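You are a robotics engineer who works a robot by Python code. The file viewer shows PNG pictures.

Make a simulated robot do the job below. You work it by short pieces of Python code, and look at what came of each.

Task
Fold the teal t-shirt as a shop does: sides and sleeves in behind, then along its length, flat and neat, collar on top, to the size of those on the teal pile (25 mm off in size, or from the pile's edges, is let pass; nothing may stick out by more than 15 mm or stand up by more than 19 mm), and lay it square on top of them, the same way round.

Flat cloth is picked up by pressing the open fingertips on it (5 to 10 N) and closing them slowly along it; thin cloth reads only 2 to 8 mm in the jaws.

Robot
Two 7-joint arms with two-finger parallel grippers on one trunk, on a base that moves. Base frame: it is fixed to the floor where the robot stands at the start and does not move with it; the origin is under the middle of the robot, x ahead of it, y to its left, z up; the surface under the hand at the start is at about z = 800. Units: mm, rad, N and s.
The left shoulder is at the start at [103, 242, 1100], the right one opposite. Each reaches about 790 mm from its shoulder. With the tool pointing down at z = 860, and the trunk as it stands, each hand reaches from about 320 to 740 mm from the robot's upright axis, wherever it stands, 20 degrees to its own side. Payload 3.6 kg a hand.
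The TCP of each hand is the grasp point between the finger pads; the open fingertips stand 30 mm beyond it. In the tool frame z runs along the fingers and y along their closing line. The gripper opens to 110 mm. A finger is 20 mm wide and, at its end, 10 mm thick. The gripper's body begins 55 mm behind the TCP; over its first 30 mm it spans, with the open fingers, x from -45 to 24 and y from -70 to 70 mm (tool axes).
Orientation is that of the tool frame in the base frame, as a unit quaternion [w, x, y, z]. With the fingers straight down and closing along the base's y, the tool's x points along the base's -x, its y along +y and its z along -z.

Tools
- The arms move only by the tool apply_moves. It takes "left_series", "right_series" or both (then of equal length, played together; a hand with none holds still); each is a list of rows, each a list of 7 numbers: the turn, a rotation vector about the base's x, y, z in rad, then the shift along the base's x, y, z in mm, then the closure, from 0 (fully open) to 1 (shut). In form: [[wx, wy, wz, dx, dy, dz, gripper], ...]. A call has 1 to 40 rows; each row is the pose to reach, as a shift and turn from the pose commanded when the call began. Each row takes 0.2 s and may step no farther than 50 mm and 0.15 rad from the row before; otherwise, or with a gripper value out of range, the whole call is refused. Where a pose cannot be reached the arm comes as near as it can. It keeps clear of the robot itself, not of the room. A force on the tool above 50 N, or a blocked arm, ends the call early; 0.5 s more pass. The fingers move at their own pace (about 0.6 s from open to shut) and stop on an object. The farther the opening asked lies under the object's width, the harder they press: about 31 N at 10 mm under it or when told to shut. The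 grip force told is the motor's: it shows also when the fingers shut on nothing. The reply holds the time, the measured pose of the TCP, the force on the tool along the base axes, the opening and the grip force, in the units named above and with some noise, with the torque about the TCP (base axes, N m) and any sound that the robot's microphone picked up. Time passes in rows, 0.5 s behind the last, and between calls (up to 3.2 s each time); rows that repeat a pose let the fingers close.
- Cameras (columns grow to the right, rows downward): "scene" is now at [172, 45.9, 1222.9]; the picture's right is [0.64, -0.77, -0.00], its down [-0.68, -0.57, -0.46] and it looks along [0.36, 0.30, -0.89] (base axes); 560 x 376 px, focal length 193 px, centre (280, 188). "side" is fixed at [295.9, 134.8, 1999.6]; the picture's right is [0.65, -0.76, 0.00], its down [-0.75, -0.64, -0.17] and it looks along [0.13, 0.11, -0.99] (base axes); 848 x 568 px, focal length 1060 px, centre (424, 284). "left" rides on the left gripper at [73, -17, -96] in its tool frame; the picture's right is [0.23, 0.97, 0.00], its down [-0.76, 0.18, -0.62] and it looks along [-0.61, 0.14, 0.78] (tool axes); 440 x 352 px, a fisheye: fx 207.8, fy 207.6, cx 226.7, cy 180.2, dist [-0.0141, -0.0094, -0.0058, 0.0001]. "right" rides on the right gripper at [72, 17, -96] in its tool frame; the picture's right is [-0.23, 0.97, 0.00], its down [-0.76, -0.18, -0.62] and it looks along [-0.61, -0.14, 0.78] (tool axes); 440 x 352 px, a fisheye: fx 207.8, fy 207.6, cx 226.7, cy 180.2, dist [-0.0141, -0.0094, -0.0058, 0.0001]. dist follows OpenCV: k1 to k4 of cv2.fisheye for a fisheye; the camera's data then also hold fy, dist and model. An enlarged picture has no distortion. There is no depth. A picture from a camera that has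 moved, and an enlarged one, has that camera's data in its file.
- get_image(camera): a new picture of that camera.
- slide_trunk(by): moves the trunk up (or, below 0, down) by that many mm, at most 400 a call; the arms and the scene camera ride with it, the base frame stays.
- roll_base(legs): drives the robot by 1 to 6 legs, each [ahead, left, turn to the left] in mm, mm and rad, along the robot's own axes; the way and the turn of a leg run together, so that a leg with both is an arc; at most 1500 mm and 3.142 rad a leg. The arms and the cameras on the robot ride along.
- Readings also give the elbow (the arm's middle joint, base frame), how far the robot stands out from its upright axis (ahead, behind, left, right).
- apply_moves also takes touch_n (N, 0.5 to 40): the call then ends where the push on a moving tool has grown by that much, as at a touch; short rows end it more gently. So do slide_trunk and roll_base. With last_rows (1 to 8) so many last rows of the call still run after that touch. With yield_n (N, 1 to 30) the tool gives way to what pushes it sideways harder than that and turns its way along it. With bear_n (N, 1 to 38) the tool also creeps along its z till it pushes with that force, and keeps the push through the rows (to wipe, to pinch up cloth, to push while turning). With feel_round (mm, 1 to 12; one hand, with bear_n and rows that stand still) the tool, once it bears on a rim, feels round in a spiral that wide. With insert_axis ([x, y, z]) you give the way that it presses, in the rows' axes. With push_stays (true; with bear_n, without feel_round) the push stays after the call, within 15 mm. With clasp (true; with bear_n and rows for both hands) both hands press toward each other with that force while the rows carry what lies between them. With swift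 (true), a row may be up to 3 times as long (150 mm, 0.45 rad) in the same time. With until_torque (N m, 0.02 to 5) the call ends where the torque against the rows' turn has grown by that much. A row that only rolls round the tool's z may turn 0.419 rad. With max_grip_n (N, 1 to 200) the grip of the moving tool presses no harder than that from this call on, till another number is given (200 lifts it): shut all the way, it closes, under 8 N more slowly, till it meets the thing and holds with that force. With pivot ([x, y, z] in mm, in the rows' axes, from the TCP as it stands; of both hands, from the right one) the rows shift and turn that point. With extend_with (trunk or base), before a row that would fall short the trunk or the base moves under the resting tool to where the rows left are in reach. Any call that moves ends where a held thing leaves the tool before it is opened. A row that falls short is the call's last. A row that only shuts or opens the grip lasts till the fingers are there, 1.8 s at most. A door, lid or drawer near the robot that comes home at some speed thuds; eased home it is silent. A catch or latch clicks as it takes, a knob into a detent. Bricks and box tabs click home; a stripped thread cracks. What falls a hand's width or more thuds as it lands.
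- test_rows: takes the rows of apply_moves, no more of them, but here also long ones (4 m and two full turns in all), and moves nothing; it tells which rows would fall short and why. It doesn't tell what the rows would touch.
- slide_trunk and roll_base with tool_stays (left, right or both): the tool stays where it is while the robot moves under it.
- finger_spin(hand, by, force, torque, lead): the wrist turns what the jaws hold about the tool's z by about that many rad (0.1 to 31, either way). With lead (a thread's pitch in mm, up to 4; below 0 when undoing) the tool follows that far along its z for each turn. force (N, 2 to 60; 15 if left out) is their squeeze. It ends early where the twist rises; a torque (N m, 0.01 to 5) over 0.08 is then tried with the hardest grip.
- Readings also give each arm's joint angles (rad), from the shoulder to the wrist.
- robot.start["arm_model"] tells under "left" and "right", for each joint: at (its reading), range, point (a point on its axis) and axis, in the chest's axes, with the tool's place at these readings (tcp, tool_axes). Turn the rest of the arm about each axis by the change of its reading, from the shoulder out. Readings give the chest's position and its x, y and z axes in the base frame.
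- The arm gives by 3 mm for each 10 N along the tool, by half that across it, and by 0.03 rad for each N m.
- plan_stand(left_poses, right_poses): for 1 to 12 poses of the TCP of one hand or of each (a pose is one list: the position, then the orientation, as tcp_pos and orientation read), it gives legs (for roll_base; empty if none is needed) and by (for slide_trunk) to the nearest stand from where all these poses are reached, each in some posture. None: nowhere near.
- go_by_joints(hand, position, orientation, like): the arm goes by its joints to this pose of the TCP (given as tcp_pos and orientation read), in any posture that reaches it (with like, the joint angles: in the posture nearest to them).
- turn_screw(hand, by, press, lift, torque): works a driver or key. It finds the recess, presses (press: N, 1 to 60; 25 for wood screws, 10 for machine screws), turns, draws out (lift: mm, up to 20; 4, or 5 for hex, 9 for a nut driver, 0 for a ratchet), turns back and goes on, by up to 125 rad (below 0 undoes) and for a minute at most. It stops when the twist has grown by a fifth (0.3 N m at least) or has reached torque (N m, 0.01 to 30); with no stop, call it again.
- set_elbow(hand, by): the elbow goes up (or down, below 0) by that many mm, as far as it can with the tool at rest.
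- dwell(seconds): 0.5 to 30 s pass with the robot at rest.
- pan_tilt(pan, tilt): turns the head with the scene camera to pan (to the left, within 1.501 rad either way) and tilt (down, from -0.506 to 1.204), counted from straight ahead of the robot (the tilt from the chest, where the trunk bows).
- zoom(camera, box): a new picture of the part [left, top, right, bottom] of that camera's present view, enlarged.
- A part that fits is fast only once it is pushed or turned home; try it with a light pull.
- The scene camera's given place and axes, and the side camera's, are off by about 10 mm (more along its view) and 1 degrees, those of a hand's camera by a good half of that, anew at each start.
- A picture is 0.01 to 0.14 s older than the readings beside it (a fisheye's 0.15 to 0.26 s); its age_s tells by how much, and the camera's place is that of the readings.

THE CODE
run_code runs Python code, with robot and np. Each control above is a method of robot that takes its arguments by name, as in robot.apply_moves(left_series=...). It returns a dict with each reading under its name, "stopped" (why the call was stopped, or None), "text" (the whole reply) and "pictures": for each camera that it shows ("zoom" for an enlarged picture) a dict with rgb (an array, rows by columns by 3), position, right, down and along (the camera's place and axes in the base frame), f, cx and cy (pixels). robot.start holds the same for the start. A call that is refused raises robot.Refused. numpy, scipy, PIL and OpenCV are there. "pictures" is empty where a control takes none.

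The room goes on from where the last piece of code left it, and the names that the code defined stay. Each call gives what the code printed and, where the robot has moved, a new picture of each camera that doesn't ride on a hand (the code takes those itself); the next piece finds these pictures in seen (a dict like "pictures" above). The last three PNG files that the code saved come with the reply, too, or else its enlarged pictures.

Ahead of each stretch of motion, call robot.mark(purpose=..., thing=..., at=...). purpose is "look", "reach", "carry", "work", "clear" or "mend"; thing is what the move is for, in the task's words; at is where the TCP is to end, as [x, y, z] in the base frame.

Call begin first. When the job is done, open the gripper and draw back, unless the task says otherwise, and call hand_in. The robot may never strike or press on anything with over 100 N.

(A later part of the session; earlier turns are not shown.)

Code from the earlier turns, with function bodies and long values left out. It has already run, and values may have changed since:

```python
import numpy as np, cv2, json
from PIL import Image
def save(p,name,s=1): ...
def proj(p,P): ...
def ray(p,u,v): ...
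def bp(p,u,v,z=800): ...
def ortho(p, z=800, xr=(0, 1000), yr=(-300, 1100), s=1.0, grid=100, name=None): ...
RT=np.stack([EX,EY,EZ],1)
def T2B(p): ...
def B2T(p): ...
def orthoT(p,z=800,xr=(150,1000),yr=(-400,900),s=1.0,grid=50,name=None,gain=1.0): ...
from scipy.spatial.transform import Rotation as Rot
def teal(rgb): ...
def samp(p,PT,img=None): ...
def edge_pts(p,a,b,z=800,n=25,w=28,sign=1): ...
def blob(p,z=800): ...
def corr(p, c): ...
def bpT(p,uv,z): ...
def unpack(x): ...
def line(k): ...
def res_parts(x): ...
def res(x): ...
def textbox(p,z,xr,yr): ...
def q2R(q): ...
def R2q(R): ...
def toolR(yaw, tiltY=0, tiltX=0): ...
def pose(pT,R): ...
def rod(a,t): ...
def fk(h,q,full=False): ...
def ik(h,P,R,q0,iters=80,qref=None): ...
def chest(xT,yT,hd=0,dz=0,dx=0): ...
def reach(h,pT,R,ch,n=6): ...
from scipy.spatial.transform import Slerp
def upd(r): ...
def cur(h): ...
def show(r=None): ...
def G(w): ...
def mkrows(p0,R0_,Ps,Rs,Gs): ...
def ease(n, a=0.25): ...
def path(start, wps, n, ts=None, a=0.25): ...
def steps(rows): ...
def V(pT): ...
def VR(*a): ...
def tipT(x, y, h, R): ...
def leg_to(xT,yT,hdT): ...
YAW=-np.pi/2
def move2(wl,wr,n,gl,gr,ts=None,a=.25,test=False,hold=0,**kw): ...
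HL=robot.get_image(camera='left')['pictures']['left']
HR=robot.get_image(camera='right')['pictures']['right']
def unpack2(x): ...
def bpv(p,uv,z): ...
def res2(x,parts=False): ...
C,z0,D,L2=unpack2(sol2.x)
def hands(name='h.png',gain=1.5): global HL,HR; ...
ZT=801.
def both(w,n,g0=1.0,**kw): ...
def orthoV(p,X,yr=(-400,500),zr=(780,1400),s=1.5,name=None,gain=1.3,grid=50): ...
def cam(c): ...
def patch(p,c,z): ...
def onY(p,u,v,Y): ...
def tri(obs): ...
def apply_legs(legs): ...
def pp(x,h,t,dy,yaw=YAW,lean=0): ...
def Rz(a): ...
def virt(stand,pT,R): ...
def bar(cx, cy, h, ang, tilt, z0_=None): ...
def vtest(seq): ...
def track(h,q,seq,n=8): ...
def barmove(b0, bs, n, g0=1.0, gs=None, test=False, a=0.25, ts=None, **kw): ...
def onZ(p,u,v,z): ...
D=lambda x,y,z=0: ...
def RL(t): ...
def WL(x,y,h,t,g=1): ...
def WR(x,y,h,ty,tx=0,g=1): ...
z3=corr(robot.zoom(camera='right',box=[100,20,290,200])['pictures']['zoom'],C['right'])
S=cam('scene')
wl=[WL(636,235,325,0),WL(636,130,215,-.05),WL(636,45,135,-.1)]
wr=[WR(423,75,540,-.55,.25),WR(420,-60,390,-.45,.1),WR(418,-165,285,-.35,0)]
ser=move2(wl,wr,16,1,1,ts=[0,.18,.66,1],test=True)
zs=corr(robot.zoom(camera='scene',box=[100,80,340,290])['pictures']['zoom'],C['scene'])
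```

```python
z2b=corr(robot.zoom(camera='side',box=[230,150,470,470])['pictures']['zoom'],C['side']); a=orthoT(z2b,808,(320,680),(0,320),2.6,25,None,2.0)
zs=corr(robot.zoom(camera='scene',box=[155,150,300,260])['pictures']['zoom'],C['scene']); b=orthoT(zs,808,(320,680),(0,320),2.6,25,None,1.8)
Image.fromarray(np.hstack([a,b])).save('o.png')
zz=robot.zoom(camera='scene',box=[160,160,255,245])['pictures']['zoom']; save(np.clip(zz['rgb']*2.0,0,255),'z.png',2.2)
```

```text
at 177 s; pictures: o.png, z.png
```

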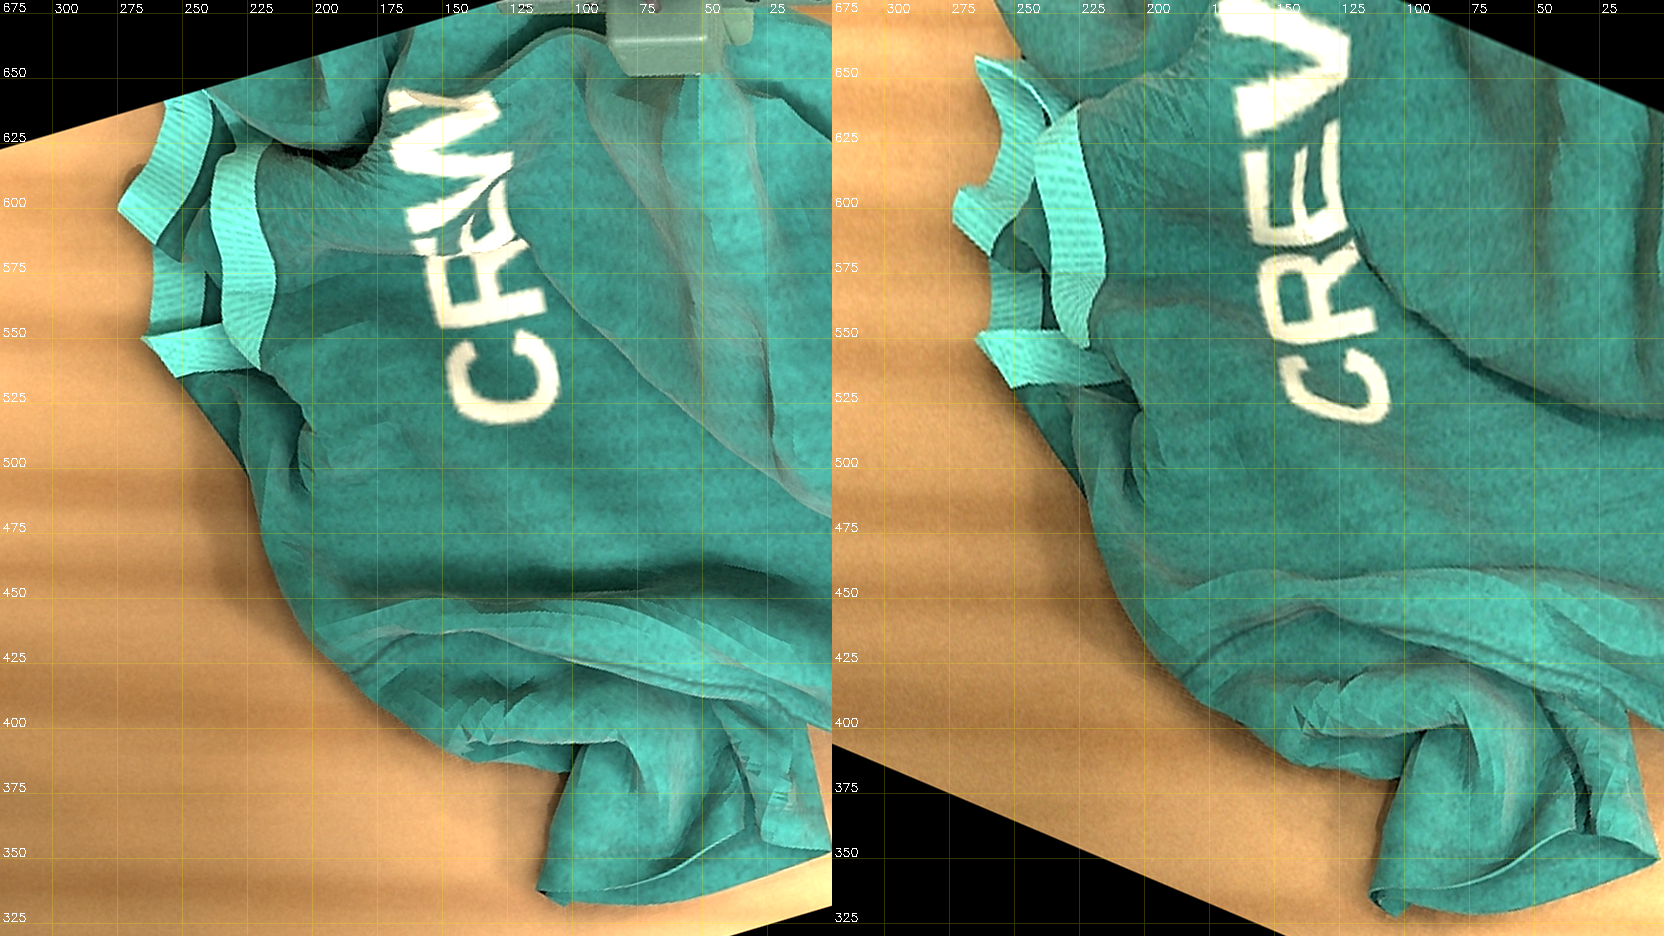

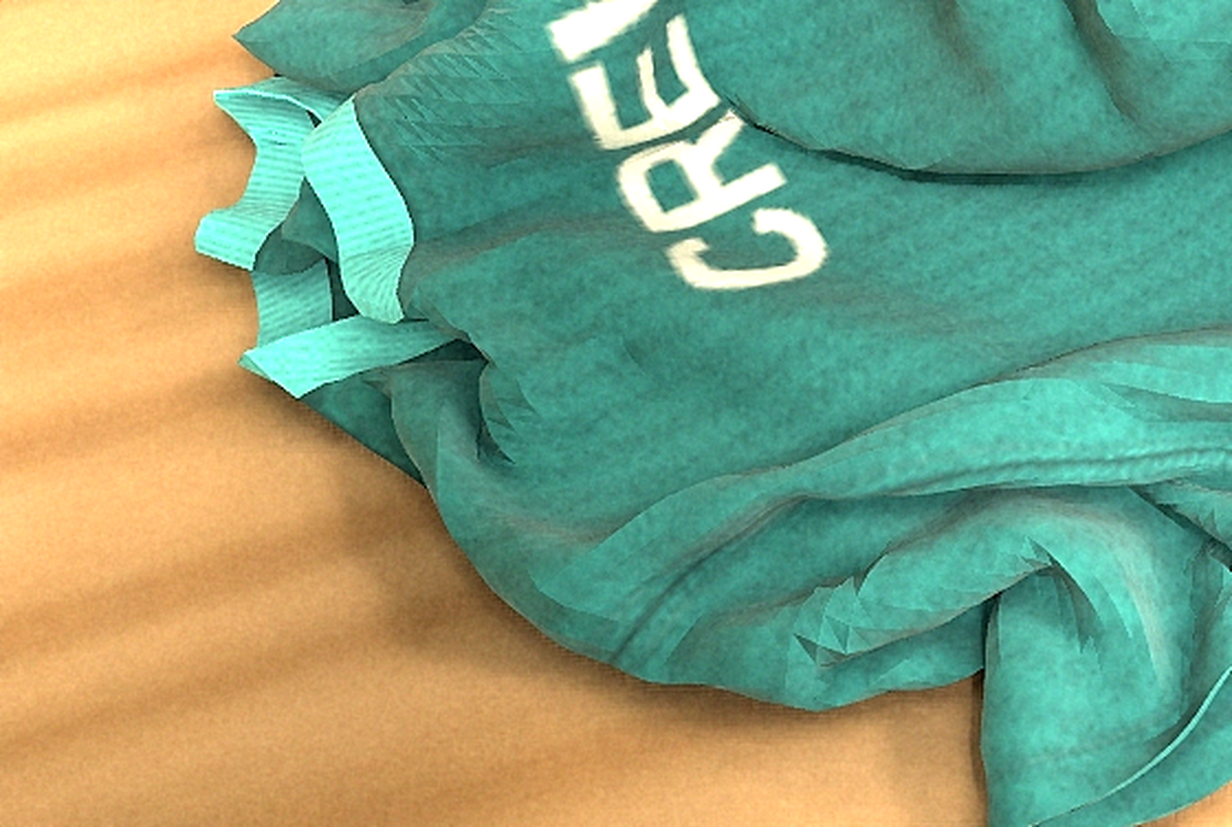

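```python
wl=[WL(628,-25,110,-.2),WL(612,-105,90,-.3)]
wr=[WR(408,-255,265,-.3,-.15),WR(395,-345,245,-.25,-.3)]
for a_,b_ in zip(wl,wr): print(np.linalg.norm((a_[0]+30*(RT.T@a_[1])[:,2])-(b_[0]+30*(RT.T@b_[1])[:,2])))
ser=move2(wl,wr,10,1,1,test=True)
if 'every row' in robot.test_rows(**ser)['text']:
    r=robot.apply_moves(**ser); show(r)
z2b=corr(robot.zoom(camera='side',box=[280,150,580,500])['pictures']['zoom'],C['side']); a=orthoT(z2b,808,(300,680),(-100,250),2.4,25,None,2.0)
zs=corr(robot.zoom(camera='scene',box=[190,140,340,260])['pictures']['zoom'],C['scene']); b=orthoT(zs,808,(300,680),(-100,250),2.4,25,None,1.8)
Image.fromarray(np.hstack([a,b])).save('o.png')
```

```text
354.0127116361784
358.7673340759997
left max step (np.float64(18.7), np.float64(0.028))
right max step (np.float64(21.6), np.float64(0.038))
every row is in reach
stopped: None
left T [611.8 -96.7 920.1] z-axis [-0.   -0.3  -0.96] y-axis [-0.   -0.96  0.3 ] F(T) [-0.5  0.3  0.3] w 6.2 gf 18.5 q [1.83, 0.28, -1.62, 1.03, -1.88, 1.5, 0.85]
right T [ 387.1 -337.2 1074.7] z-axis [ 0.24 -0.28 -0.93] y-axis [0.97 0.08 0.23] F(T) [-0.5 -0.6 -0.7] w 4.3 gf 31.1 q [2.33, 0.7, -1.85, 1.61, -2.09, 1.79, -1.86]
base [-74.1, 171.4, -0.148] chest [8.6, 160.0, 1105.8] t 179.6
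at 180 s; pictures: scene, side, o.png
```

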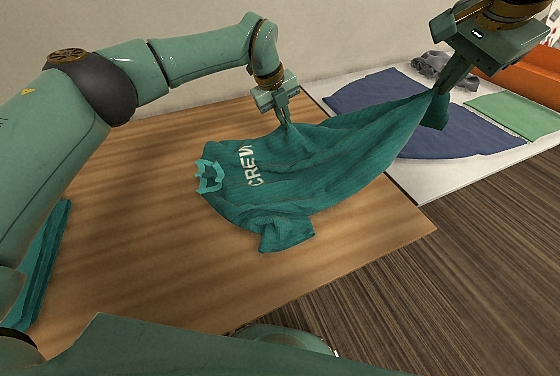

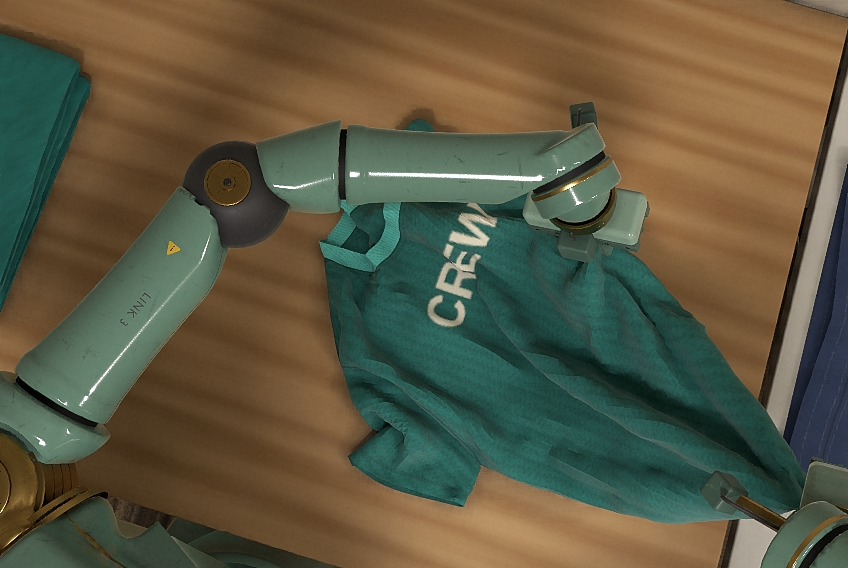

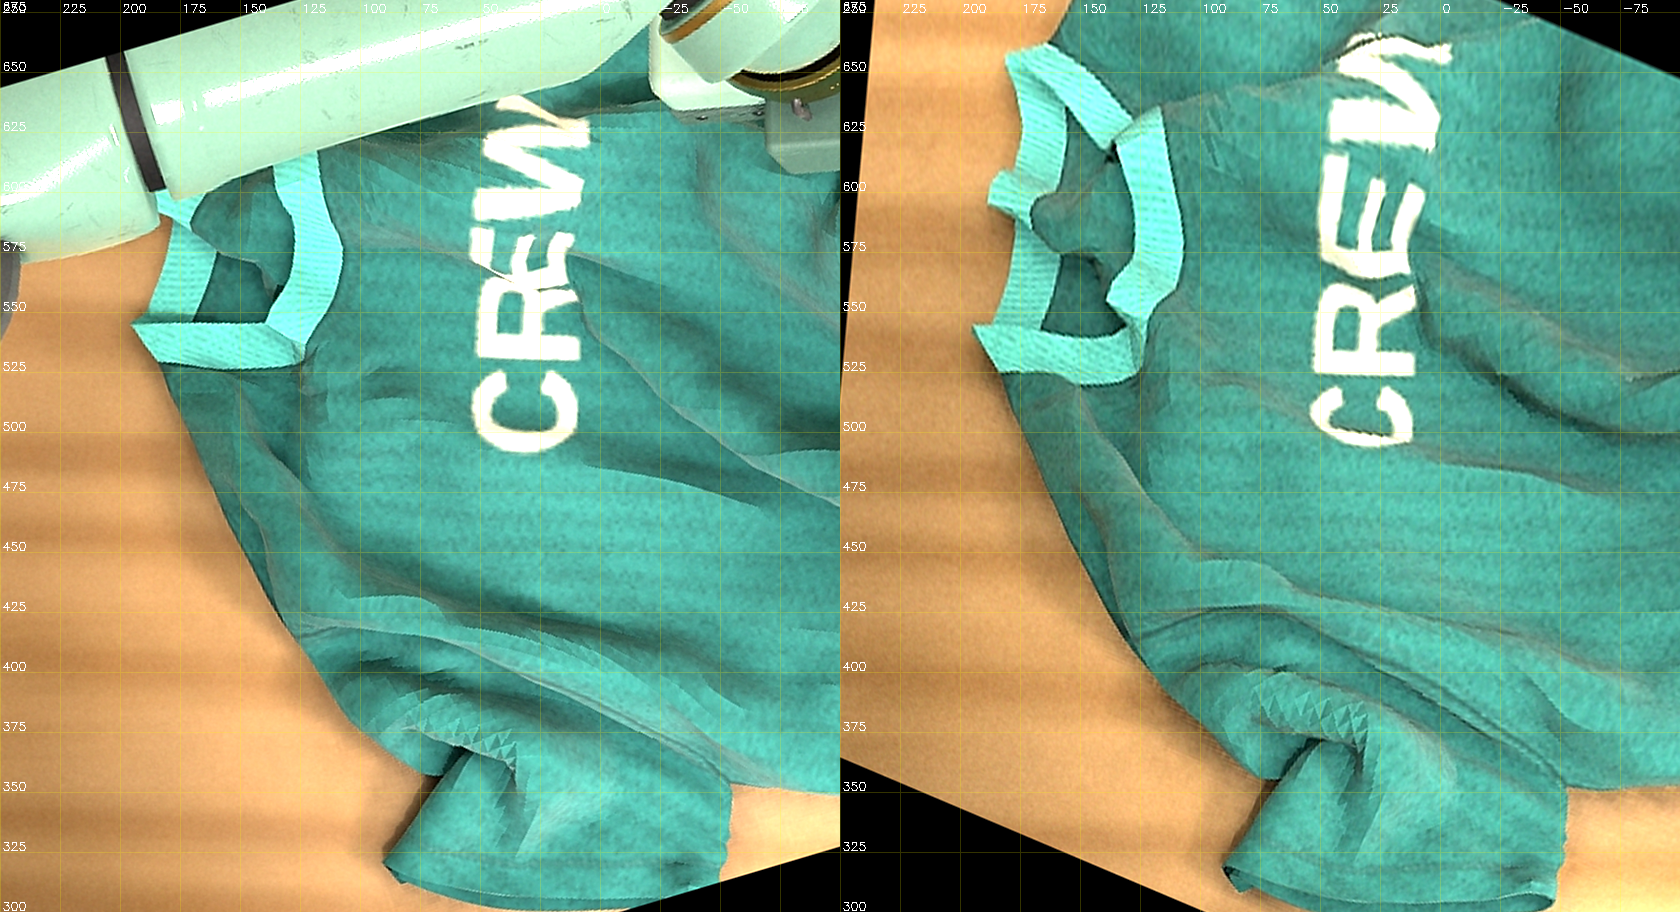

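```python
def vt2(seq):
    ser={}
    for i,h in enumerate(('left','right')):
        p0,R0h=cur(h); PR=[virt(st_,w[i][0],w[i][1]) for st_,*w in seq]
        ser[h+'_series']=mkrows(p0,R0h,[a for a,b in PR],[b for a,b in PR],[.5]*len(PR))
    return robot.test_rows(**ser)['text']
Rnow=(B2T(cur('right')[0]),cur('right')[1],1)
Xe=565
for SZ in [(0,45,0),(-30,45,0)]:
    seq=[(SZ,WR(486,149,120,0),Rnow),(SZ,WR(486,149,0,0),Rnow),(SZ,WR(440,300,300,-.5),WR(400,-290,400,-.6))]
    seq+=[(SZ,WR(x,366,h,t),WR(x,-279,h,t)) for x,h,t in [(400,535,-.9),(Xe-55,362,-.9),(Xe+104,278,-.9),(Xe-40,150,-.7),(Xe-152,11,-.5)]]
    print(SZ,vt2(seq))
```

```text
(0, 45, 0) right hand would fall short: row 8 (row 8: joint 4 at its end (1 is at the shoulder); short by 11.0 mm and 0.017 rad; the last pose is in reach with the trunk moved by 50.0 mm; with extend_with the robot looks for a place from which the rows are in reach)
(-30, 45, 0) every row is in reach
at 180 s; pictures: scene, side
```

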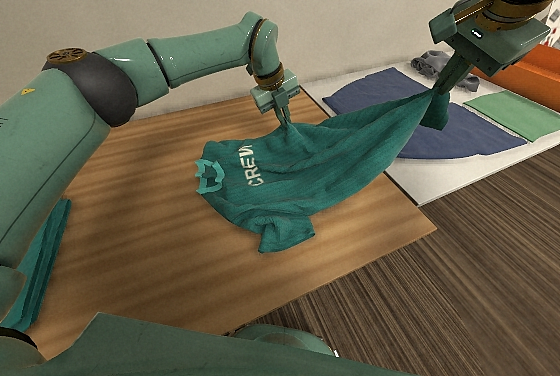

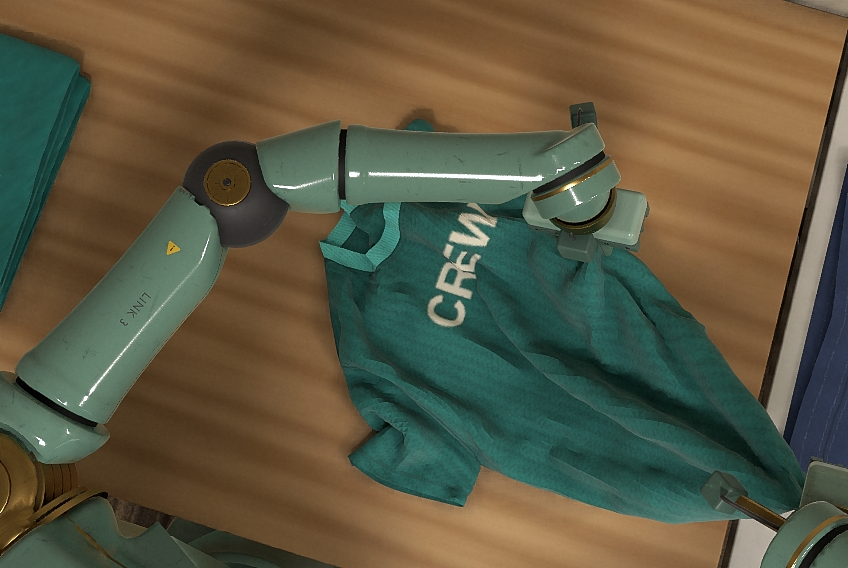

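```python
robot.mark(purpose="mend",thing="teal t-shirt, shoulder at the near fold line",at=[float(v) for v in T2B([486,149,ZT+31])])
SZ=(-25,45,0)
Rc=cur('left')[1]; Rv2=toolR(YAW-.55,0); Rm=Slerp([0,1],Rot.from_matrix([Rc,Rv2]))
w=[(tipT(612,-103,96,Rc),Rc,G(34)),(tipT(600,-85,135,Rm(.12).as_matrix()),Rm(.12).as_matrix(),G(45)),(tipT(490,13,140,Rv2),Rv2,G(56))]
ser=move2(w,None,13,1.0,None,ts=[0,.13,.33,1],a=.15,test=True)
if 'every row' in robot.test_rows(**ser)['text']:
    r=robot.apply_moves(**ser); show(r)
    lg=leg_to(*SZ); print(lg)
    r=robot.roll_base(legs=[lg],tool_stays="right"); show(r); print(r['text'][:300])
```

```text
left max step (np.float64(24.1), np.float64(0.12))
every row is in reach
stopped: None
left T [489.6  13.3 971.1] z-axis [ 0.01 -0.   -1.  ] y-axis [ 0.85 -0.52  0.01] F(T) [0.1 0.1 0.1] w 54.2 gf 0.1 q [2.0, 0.51, -1.64, 1.75, -2.02, 1.91, 2.18]
right T [ 387.1 -337.  1074.5] z-axis [ 0.24 -0.28 -0.93] y-axis [0.97 0.08 0.23] F(T) [-0.4 -0.7 -0.6] w 4.3 gf 30.7 q [2.33, 0.7, -1.85, 1.61, -2.09, 1.79, -1.86]
base [-74.1, 171.3, -0.148] chest [8.6, 159.9, 1105.8] t 183.1
[15.21753400759853, -144.8398354622483, 0.5546617157146788]
stopped: None
left T [484.  157.7 970.6] z-axis [ 0.  0. -1.] y-axis [1.   0.01 0.  ] F(T) [-0.1  0.1  0.1] w 54.2 gf 0.1 q [2.0, 0.51, -1.64, 1.74, -2.01, 1.91, 2.18]
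right T [ 387.7 -334.8 1074.2] z-axis [ 0.25 -0.28 -0.93] y-axis [0.97 0.08 0.23] F(T) [ 0.3 -0.8 -0.7] w 4.3 gf 30.4 q [2.75, 1.32, -2.04, 2.25, -2.38, 2.34, -1.65]
base [-43.3, 32.9, 0.418] chest [36.4, 66.1, 1105.8] t 188.1
clock: 188.1
left_tcp_pos: [382.1, 336.3, 970.6]
left_orientation: [0.001, 0.547, 0.837, 0.002]
left_ft_force: [-0.1, 0.1, 0.1]
left_wrist_torque: [-0.02, -0.01, 0.0]
left_grip_width: 54.2
left_finger_force: 0.1
left_joint angles: [2.0, 0.511, -1.639, 1.744, -2.014, 1.909, 2.182]
left_elbow: [162.0,
at 188 s; pictures: scene, side
```

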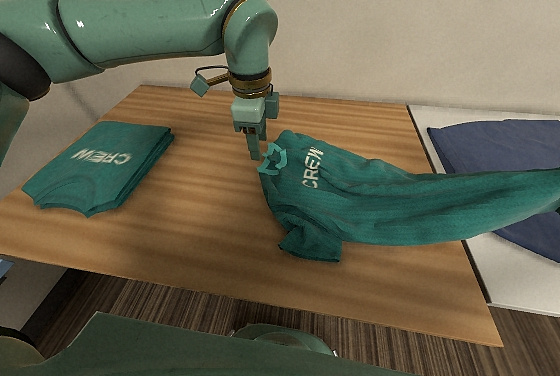

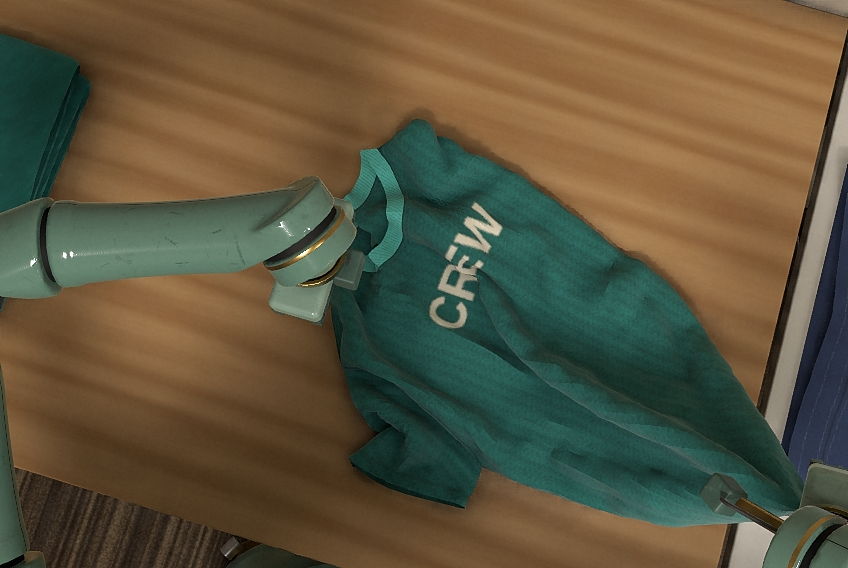

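```python
zl=corr(robot.zoom(camera='left',box=[110,20,350,220])['pictures']['zoom'],C['left']); save(np.clip(zl['rgb']*1.7,0,255),'z.png',2.2)
a=orthoT(zl,806,(380,600),(60,240),4,25,None,2.0)
zs=corr(robot.zoom(camera='scene',box=[235,135,335,245])['pictures']['zoom'],C['scene']); b=orthoT(zs,806,(380,600),(60,240),4,25,None,1.9)
Image.fromarray(np.hstack([a,b])).save('o.png')
```

```text
at 188 s; pictures: z.png, o.png
```

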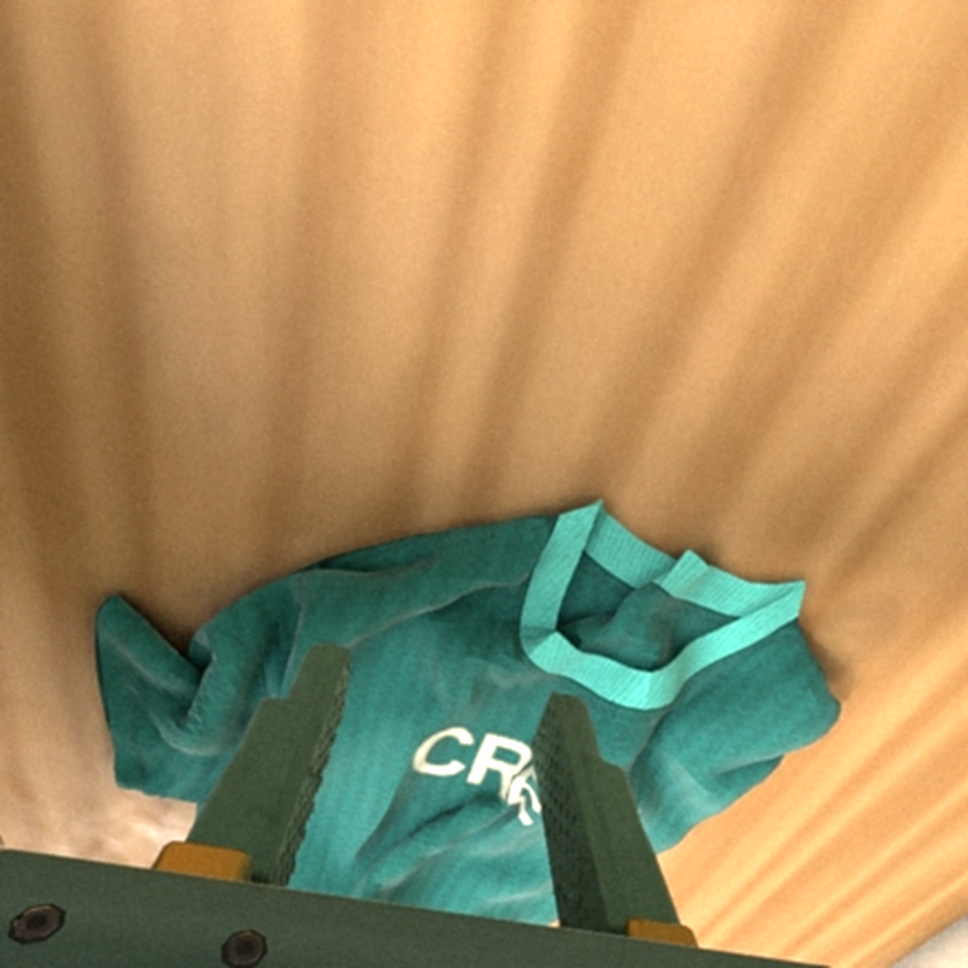

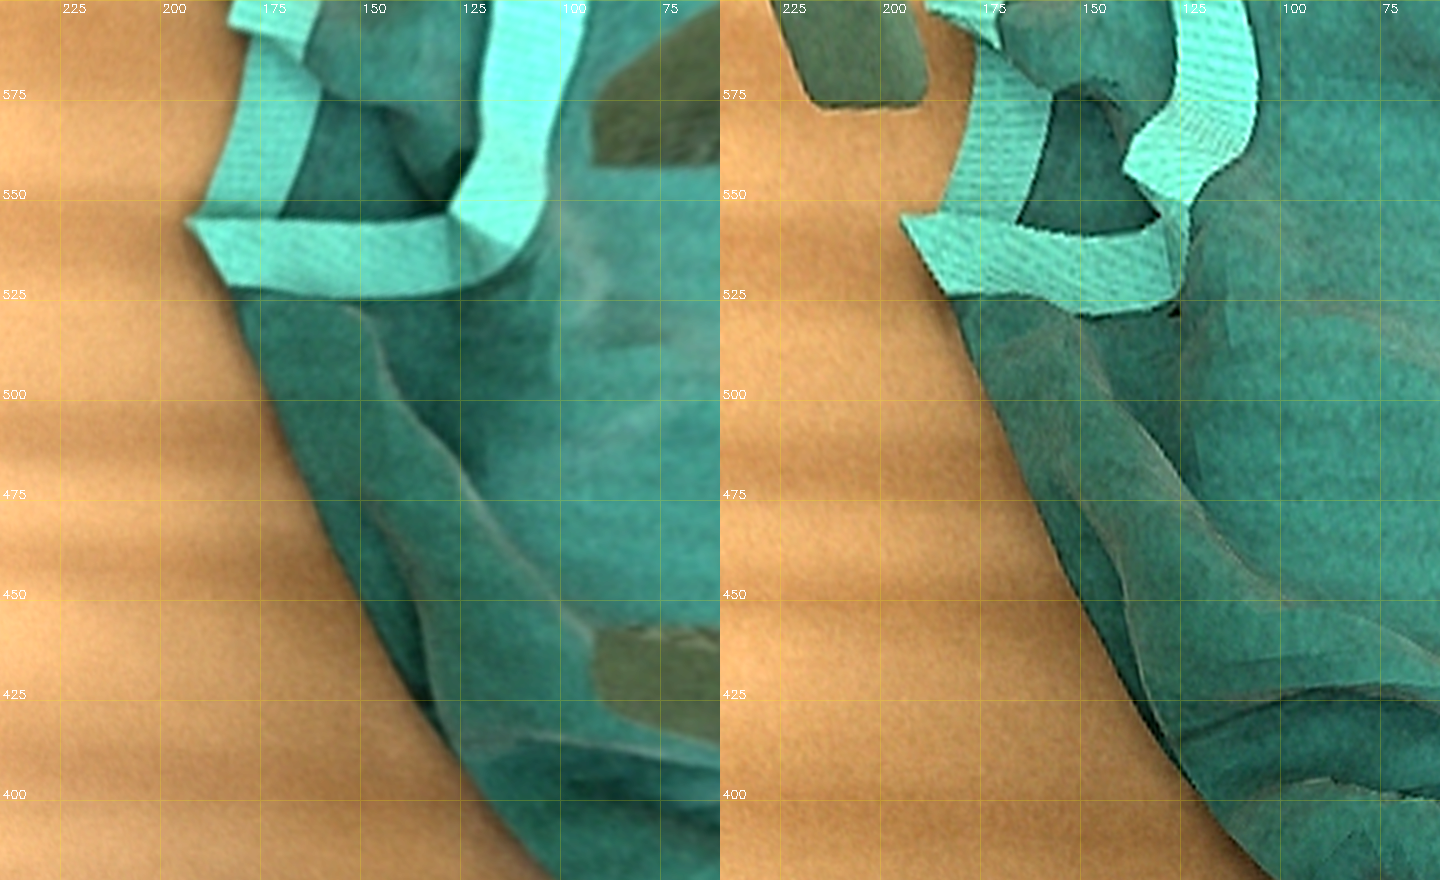

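```python
Rv=toolR(YAW,0)
r=move2([(tipT(487,149,50,Rv),Rv,G(56)),(tipT(487,146,4,Rv),Rv,G(56))],None,8,G(56),None)
rows=[[0,0,0,0,0,0,G(x)] for x in (56,56,56,50,44,38,32,25,18,10,0,0)]
r=robot.apply_moves(left_series=rows,bear_n=8); show(r)
hands()
```

```text
left max step (np.float64(20.6), np.float64(0.002))
stopped: None
left T [486.2 145.5 834.9] z-axis [ 0.  0. -1.] y-axis [1. 0. 0.] F(T) [-0.4 -0.   0. ] w 54.2 gf 0.1 q [1.73, 0.46, -1.71, 1.7, -2.18, 1.68, 2.31]
right T [ 387.7 -335.1 1074.2] z-axis [ 0.25 -0.28 -0.93] y-axis [0.97 0.08 0.23] F(T) [ 0.4 -0.7 -0.7] w 4.3 gf 31.4 q [2.75, 1.32, -2.04, 2.25, -2.37, 2.34, -1.65]
base [-43.4, 32.9, 0.418] chest [36.4, 66.0, 1105.8] t 190.4
stopped: None
left T [486.7 145.6 829.2] z-axis [-0. -0. -1.] y-axis [ 1.  0. -0.] F(T) [-0.7 -0.4  8.3] w 4.3 gf 30.9 q [1.71, 0.46, -1.71, 1.69, -2.18, 1.68, 2.3]
right T [ 387.  -335.1 1074.4] z-axis [ 0.25 -0.28 -0.93] y-axis [0.97 0.08 0.23] F(T) [ 0.3 -0.7 -0.7] w 4.3 gf 30.9 q [2.75, 1.32, -2.04, 2.25, -2.37, 2.34, -1.65]
base [-43.4, 32.9, 0.418] chest [35.9, 65.6, 1105.9] t 195.0
at 195 s; pictures: scene, side, h.png
```

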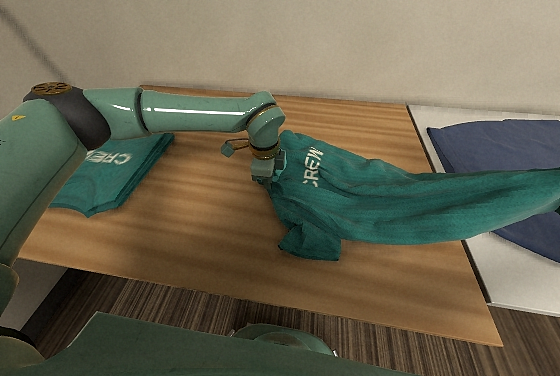

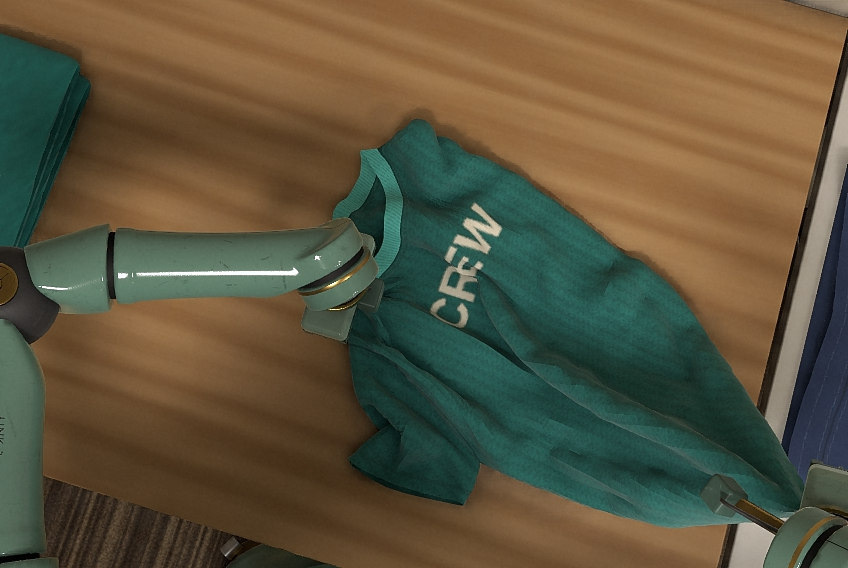

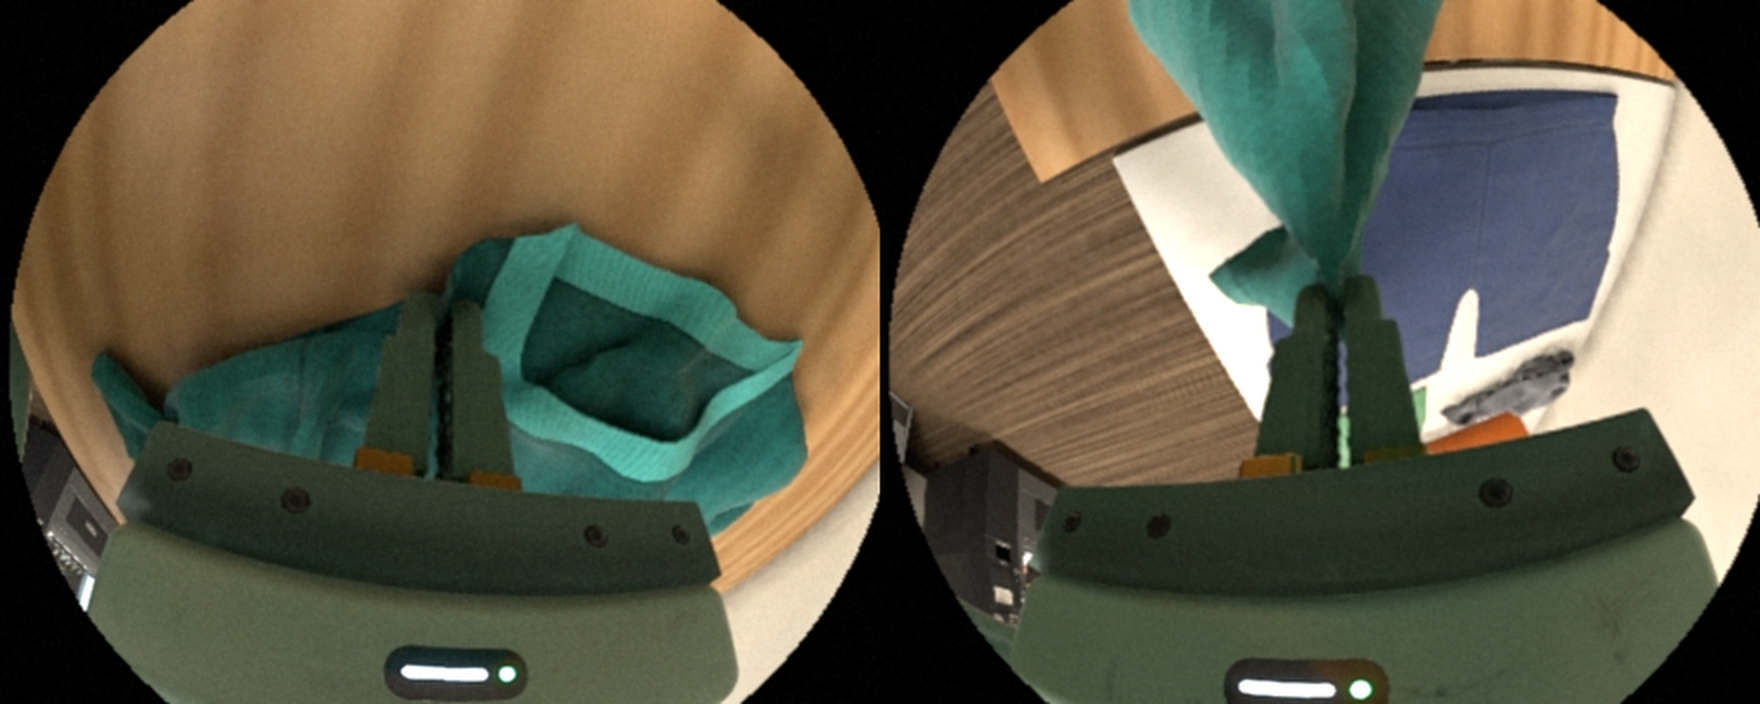

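```python
robot.mark(purpose="work",thing="teal t-shirt, fold the sides in behind",at=[float(v) for v in T2B([400,355,ZT+555])])
wl=[WR(475,190,130,-.15),WR(435,300,380,-.6),WR(400,355,535,-.9)]
wr=[WR(398,-325,295,-.4,-.2),WR(400,-292,430,-.7,-.05),WR(400,-277,535,-.9)]
ser=move2(wl,wr,19,1,1,ts=[0,.23,.7,1],test=True)
if 'every row' in robot.test_rows(**ser)['text']:
    r=robot.apply_moves(**ser); show(r)
hands()
```

```text
left max step (np.float64(38.6), np.float64(0.064))
right max step (np.float64(21.6), np.float64(0.05))
every row is in reach
stopped: None
left T [ 376.8  355.  1351.4] z-axis [ 0.78  0.   -0.62] y-axis [ 0.62 -0.    0.78] F(T) [-0.1 -2.  -0.7] w 3.9 gf 30.1 q [2.78, 1.03, -1.31, 1.87, -2.32, 2.38, 1.53]
right T [ 377.7 -276.2 1353.7] z-axis [ 0.78 -0.   -0.62] y-axis [0.62 0.   0.78] F(T) [-0.4  0.9 -0.6] w 4.3 gf 30.6 q [2.84, 1.08, -1.38, 1.85, -2.3, 2.37, -1.65]
base [-43.4, 32.9, 0.418] chest [36.4, 66.1, 1105.9] t 199.6
at 200 s; pictures: scene, side, h.png
```

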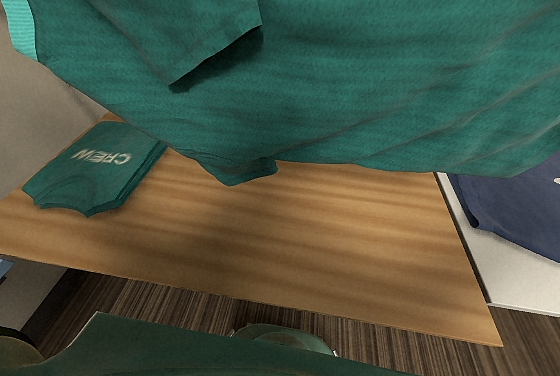

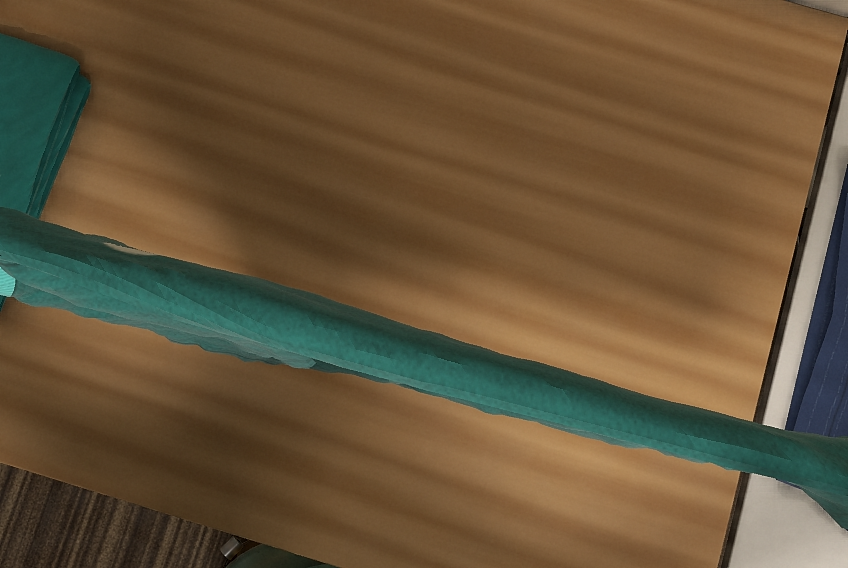

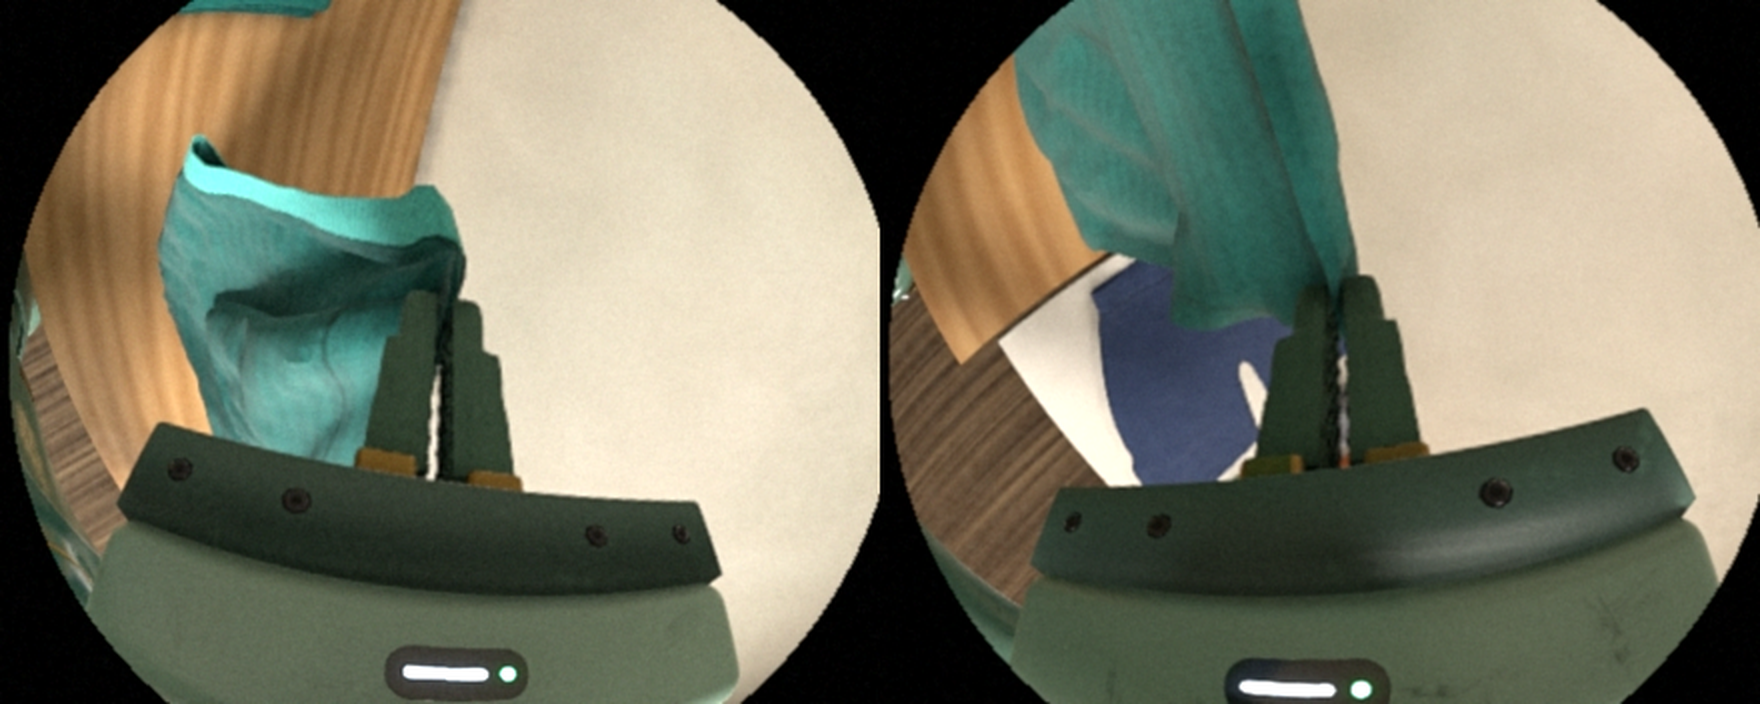

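```python
S=cam('scene'); orthoV(S,400,(-380,480),(800,1380),1.6,'v.png',1.5)
hr=corr(HR,C['right']); hl=corr(HL,C['left'])
zr=corr(robot.zoom(camera='right',box=[60,20,300,220])['pictures']['zoom'],C['right']); save(np.clip(zr['rgb']*1.6,0,255),'z.png',2)
print(tri([(S,513,177),(hr,105,124)]))
```

```text
(array([ 417.4, -278.1,  998.3]), np.float64(0.8))
at 201 s; pictures: v.png, z.png
```

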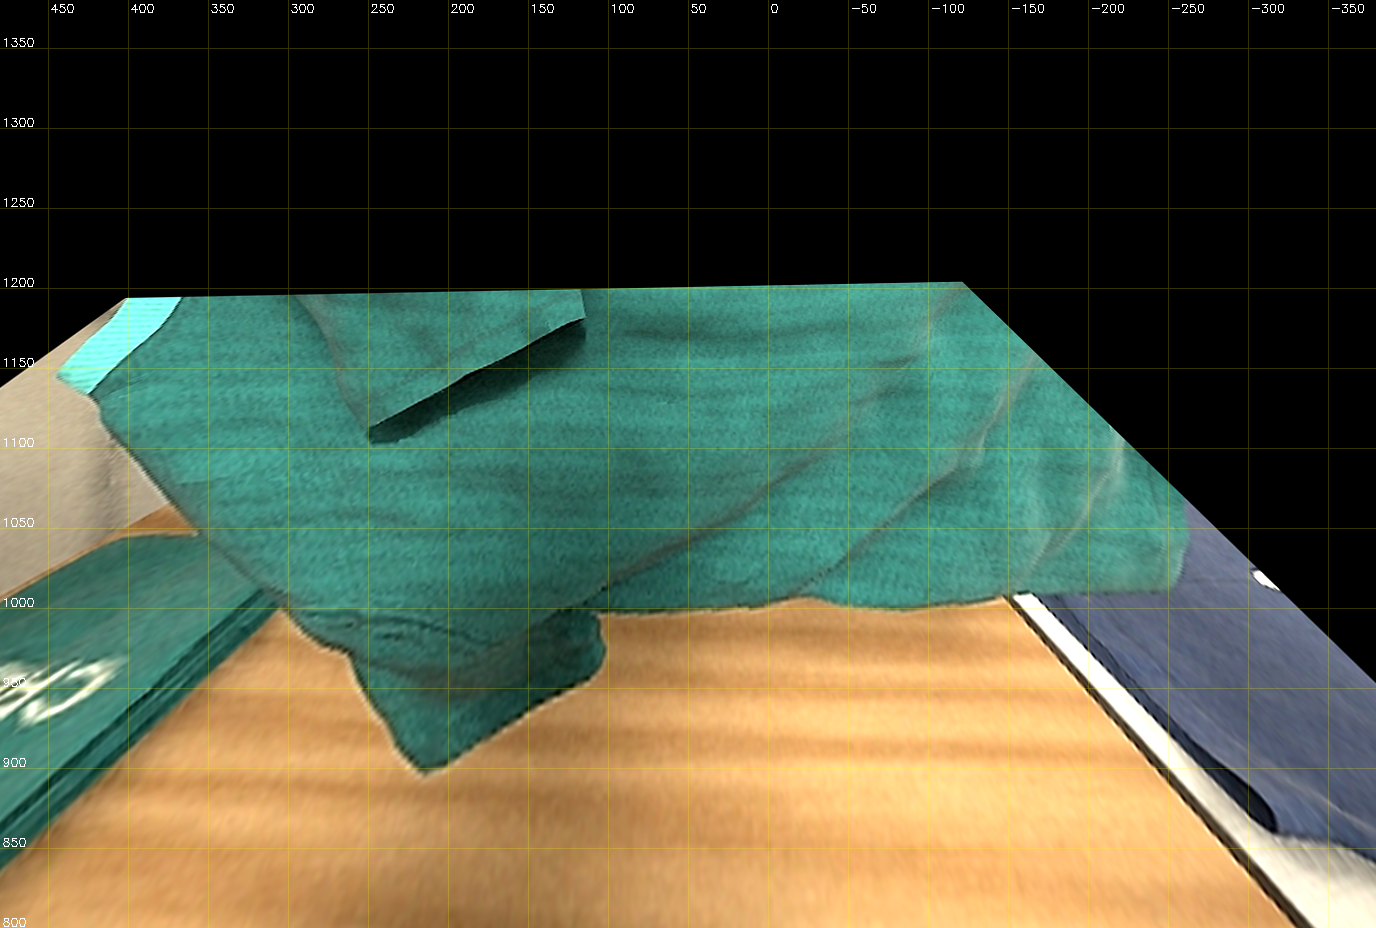

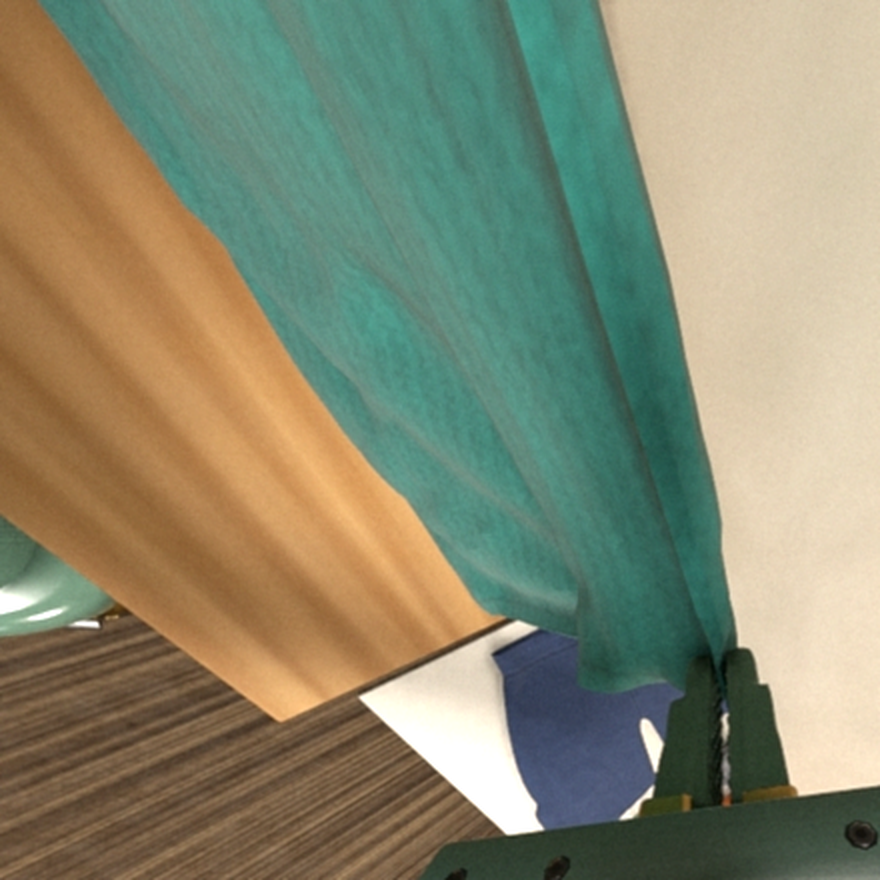

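```python
YL,YR=355.,-277.
w=[(412,470,-.9,1),(452,422,-.9,1),(530,358,-.9,1),(625,320,-.9,1),(684,278,-.9,1)]
ser=both(w,20,test=True)
if 'every row' in robot.test_rows(**ser)['text']:
    r=robot.apply_moves(**ser); show(r)
S=cam('scene'); a=orthoT(S,803,(380,800),(-380,480),1.8,25,None,1.6)
sd=cam('side'); b=orthoT(sd,803,(380,800),(-380,480),1.8,25,None,1.8)
Image.fromarray(np.vstack([a,b])).save('o.png')
hands()
```

```text
left max step (np.float64(25.2), np.float64(0.001))
right max step (np.float64(25.5), np.float64(0.001))
every row is in reach
stopped: None
left T [ 660.3  355.6 1097.5] z-axis [ 0.78  0.   -0.62] y-axis [ 0.62 -0.    0.78] F(T) [-0.5 -1.7 -0.6] w 3.9 gf 30.0 q [1.92, 0.91, -1.37, 1.63, -2.48, 1.4, 1.94]
right T [ 660.1 -276.9 1097.3] z-axis [ 0.79 -0.   -0.62] y-axis [ 0.62 -0.    0.79] F(T) [-0.5  0.4 -0.6] w 4.3 gf 30.7 q [1.97, 0.97, -1.43, 1.64, -2.43, 1.35, -1.19]
base [-43.4, 32.9, 0.418] chest [37.0, 66.4, 1104.6] t 205.1
at 206 s; pictures: scene, side, o.png, h.png
```

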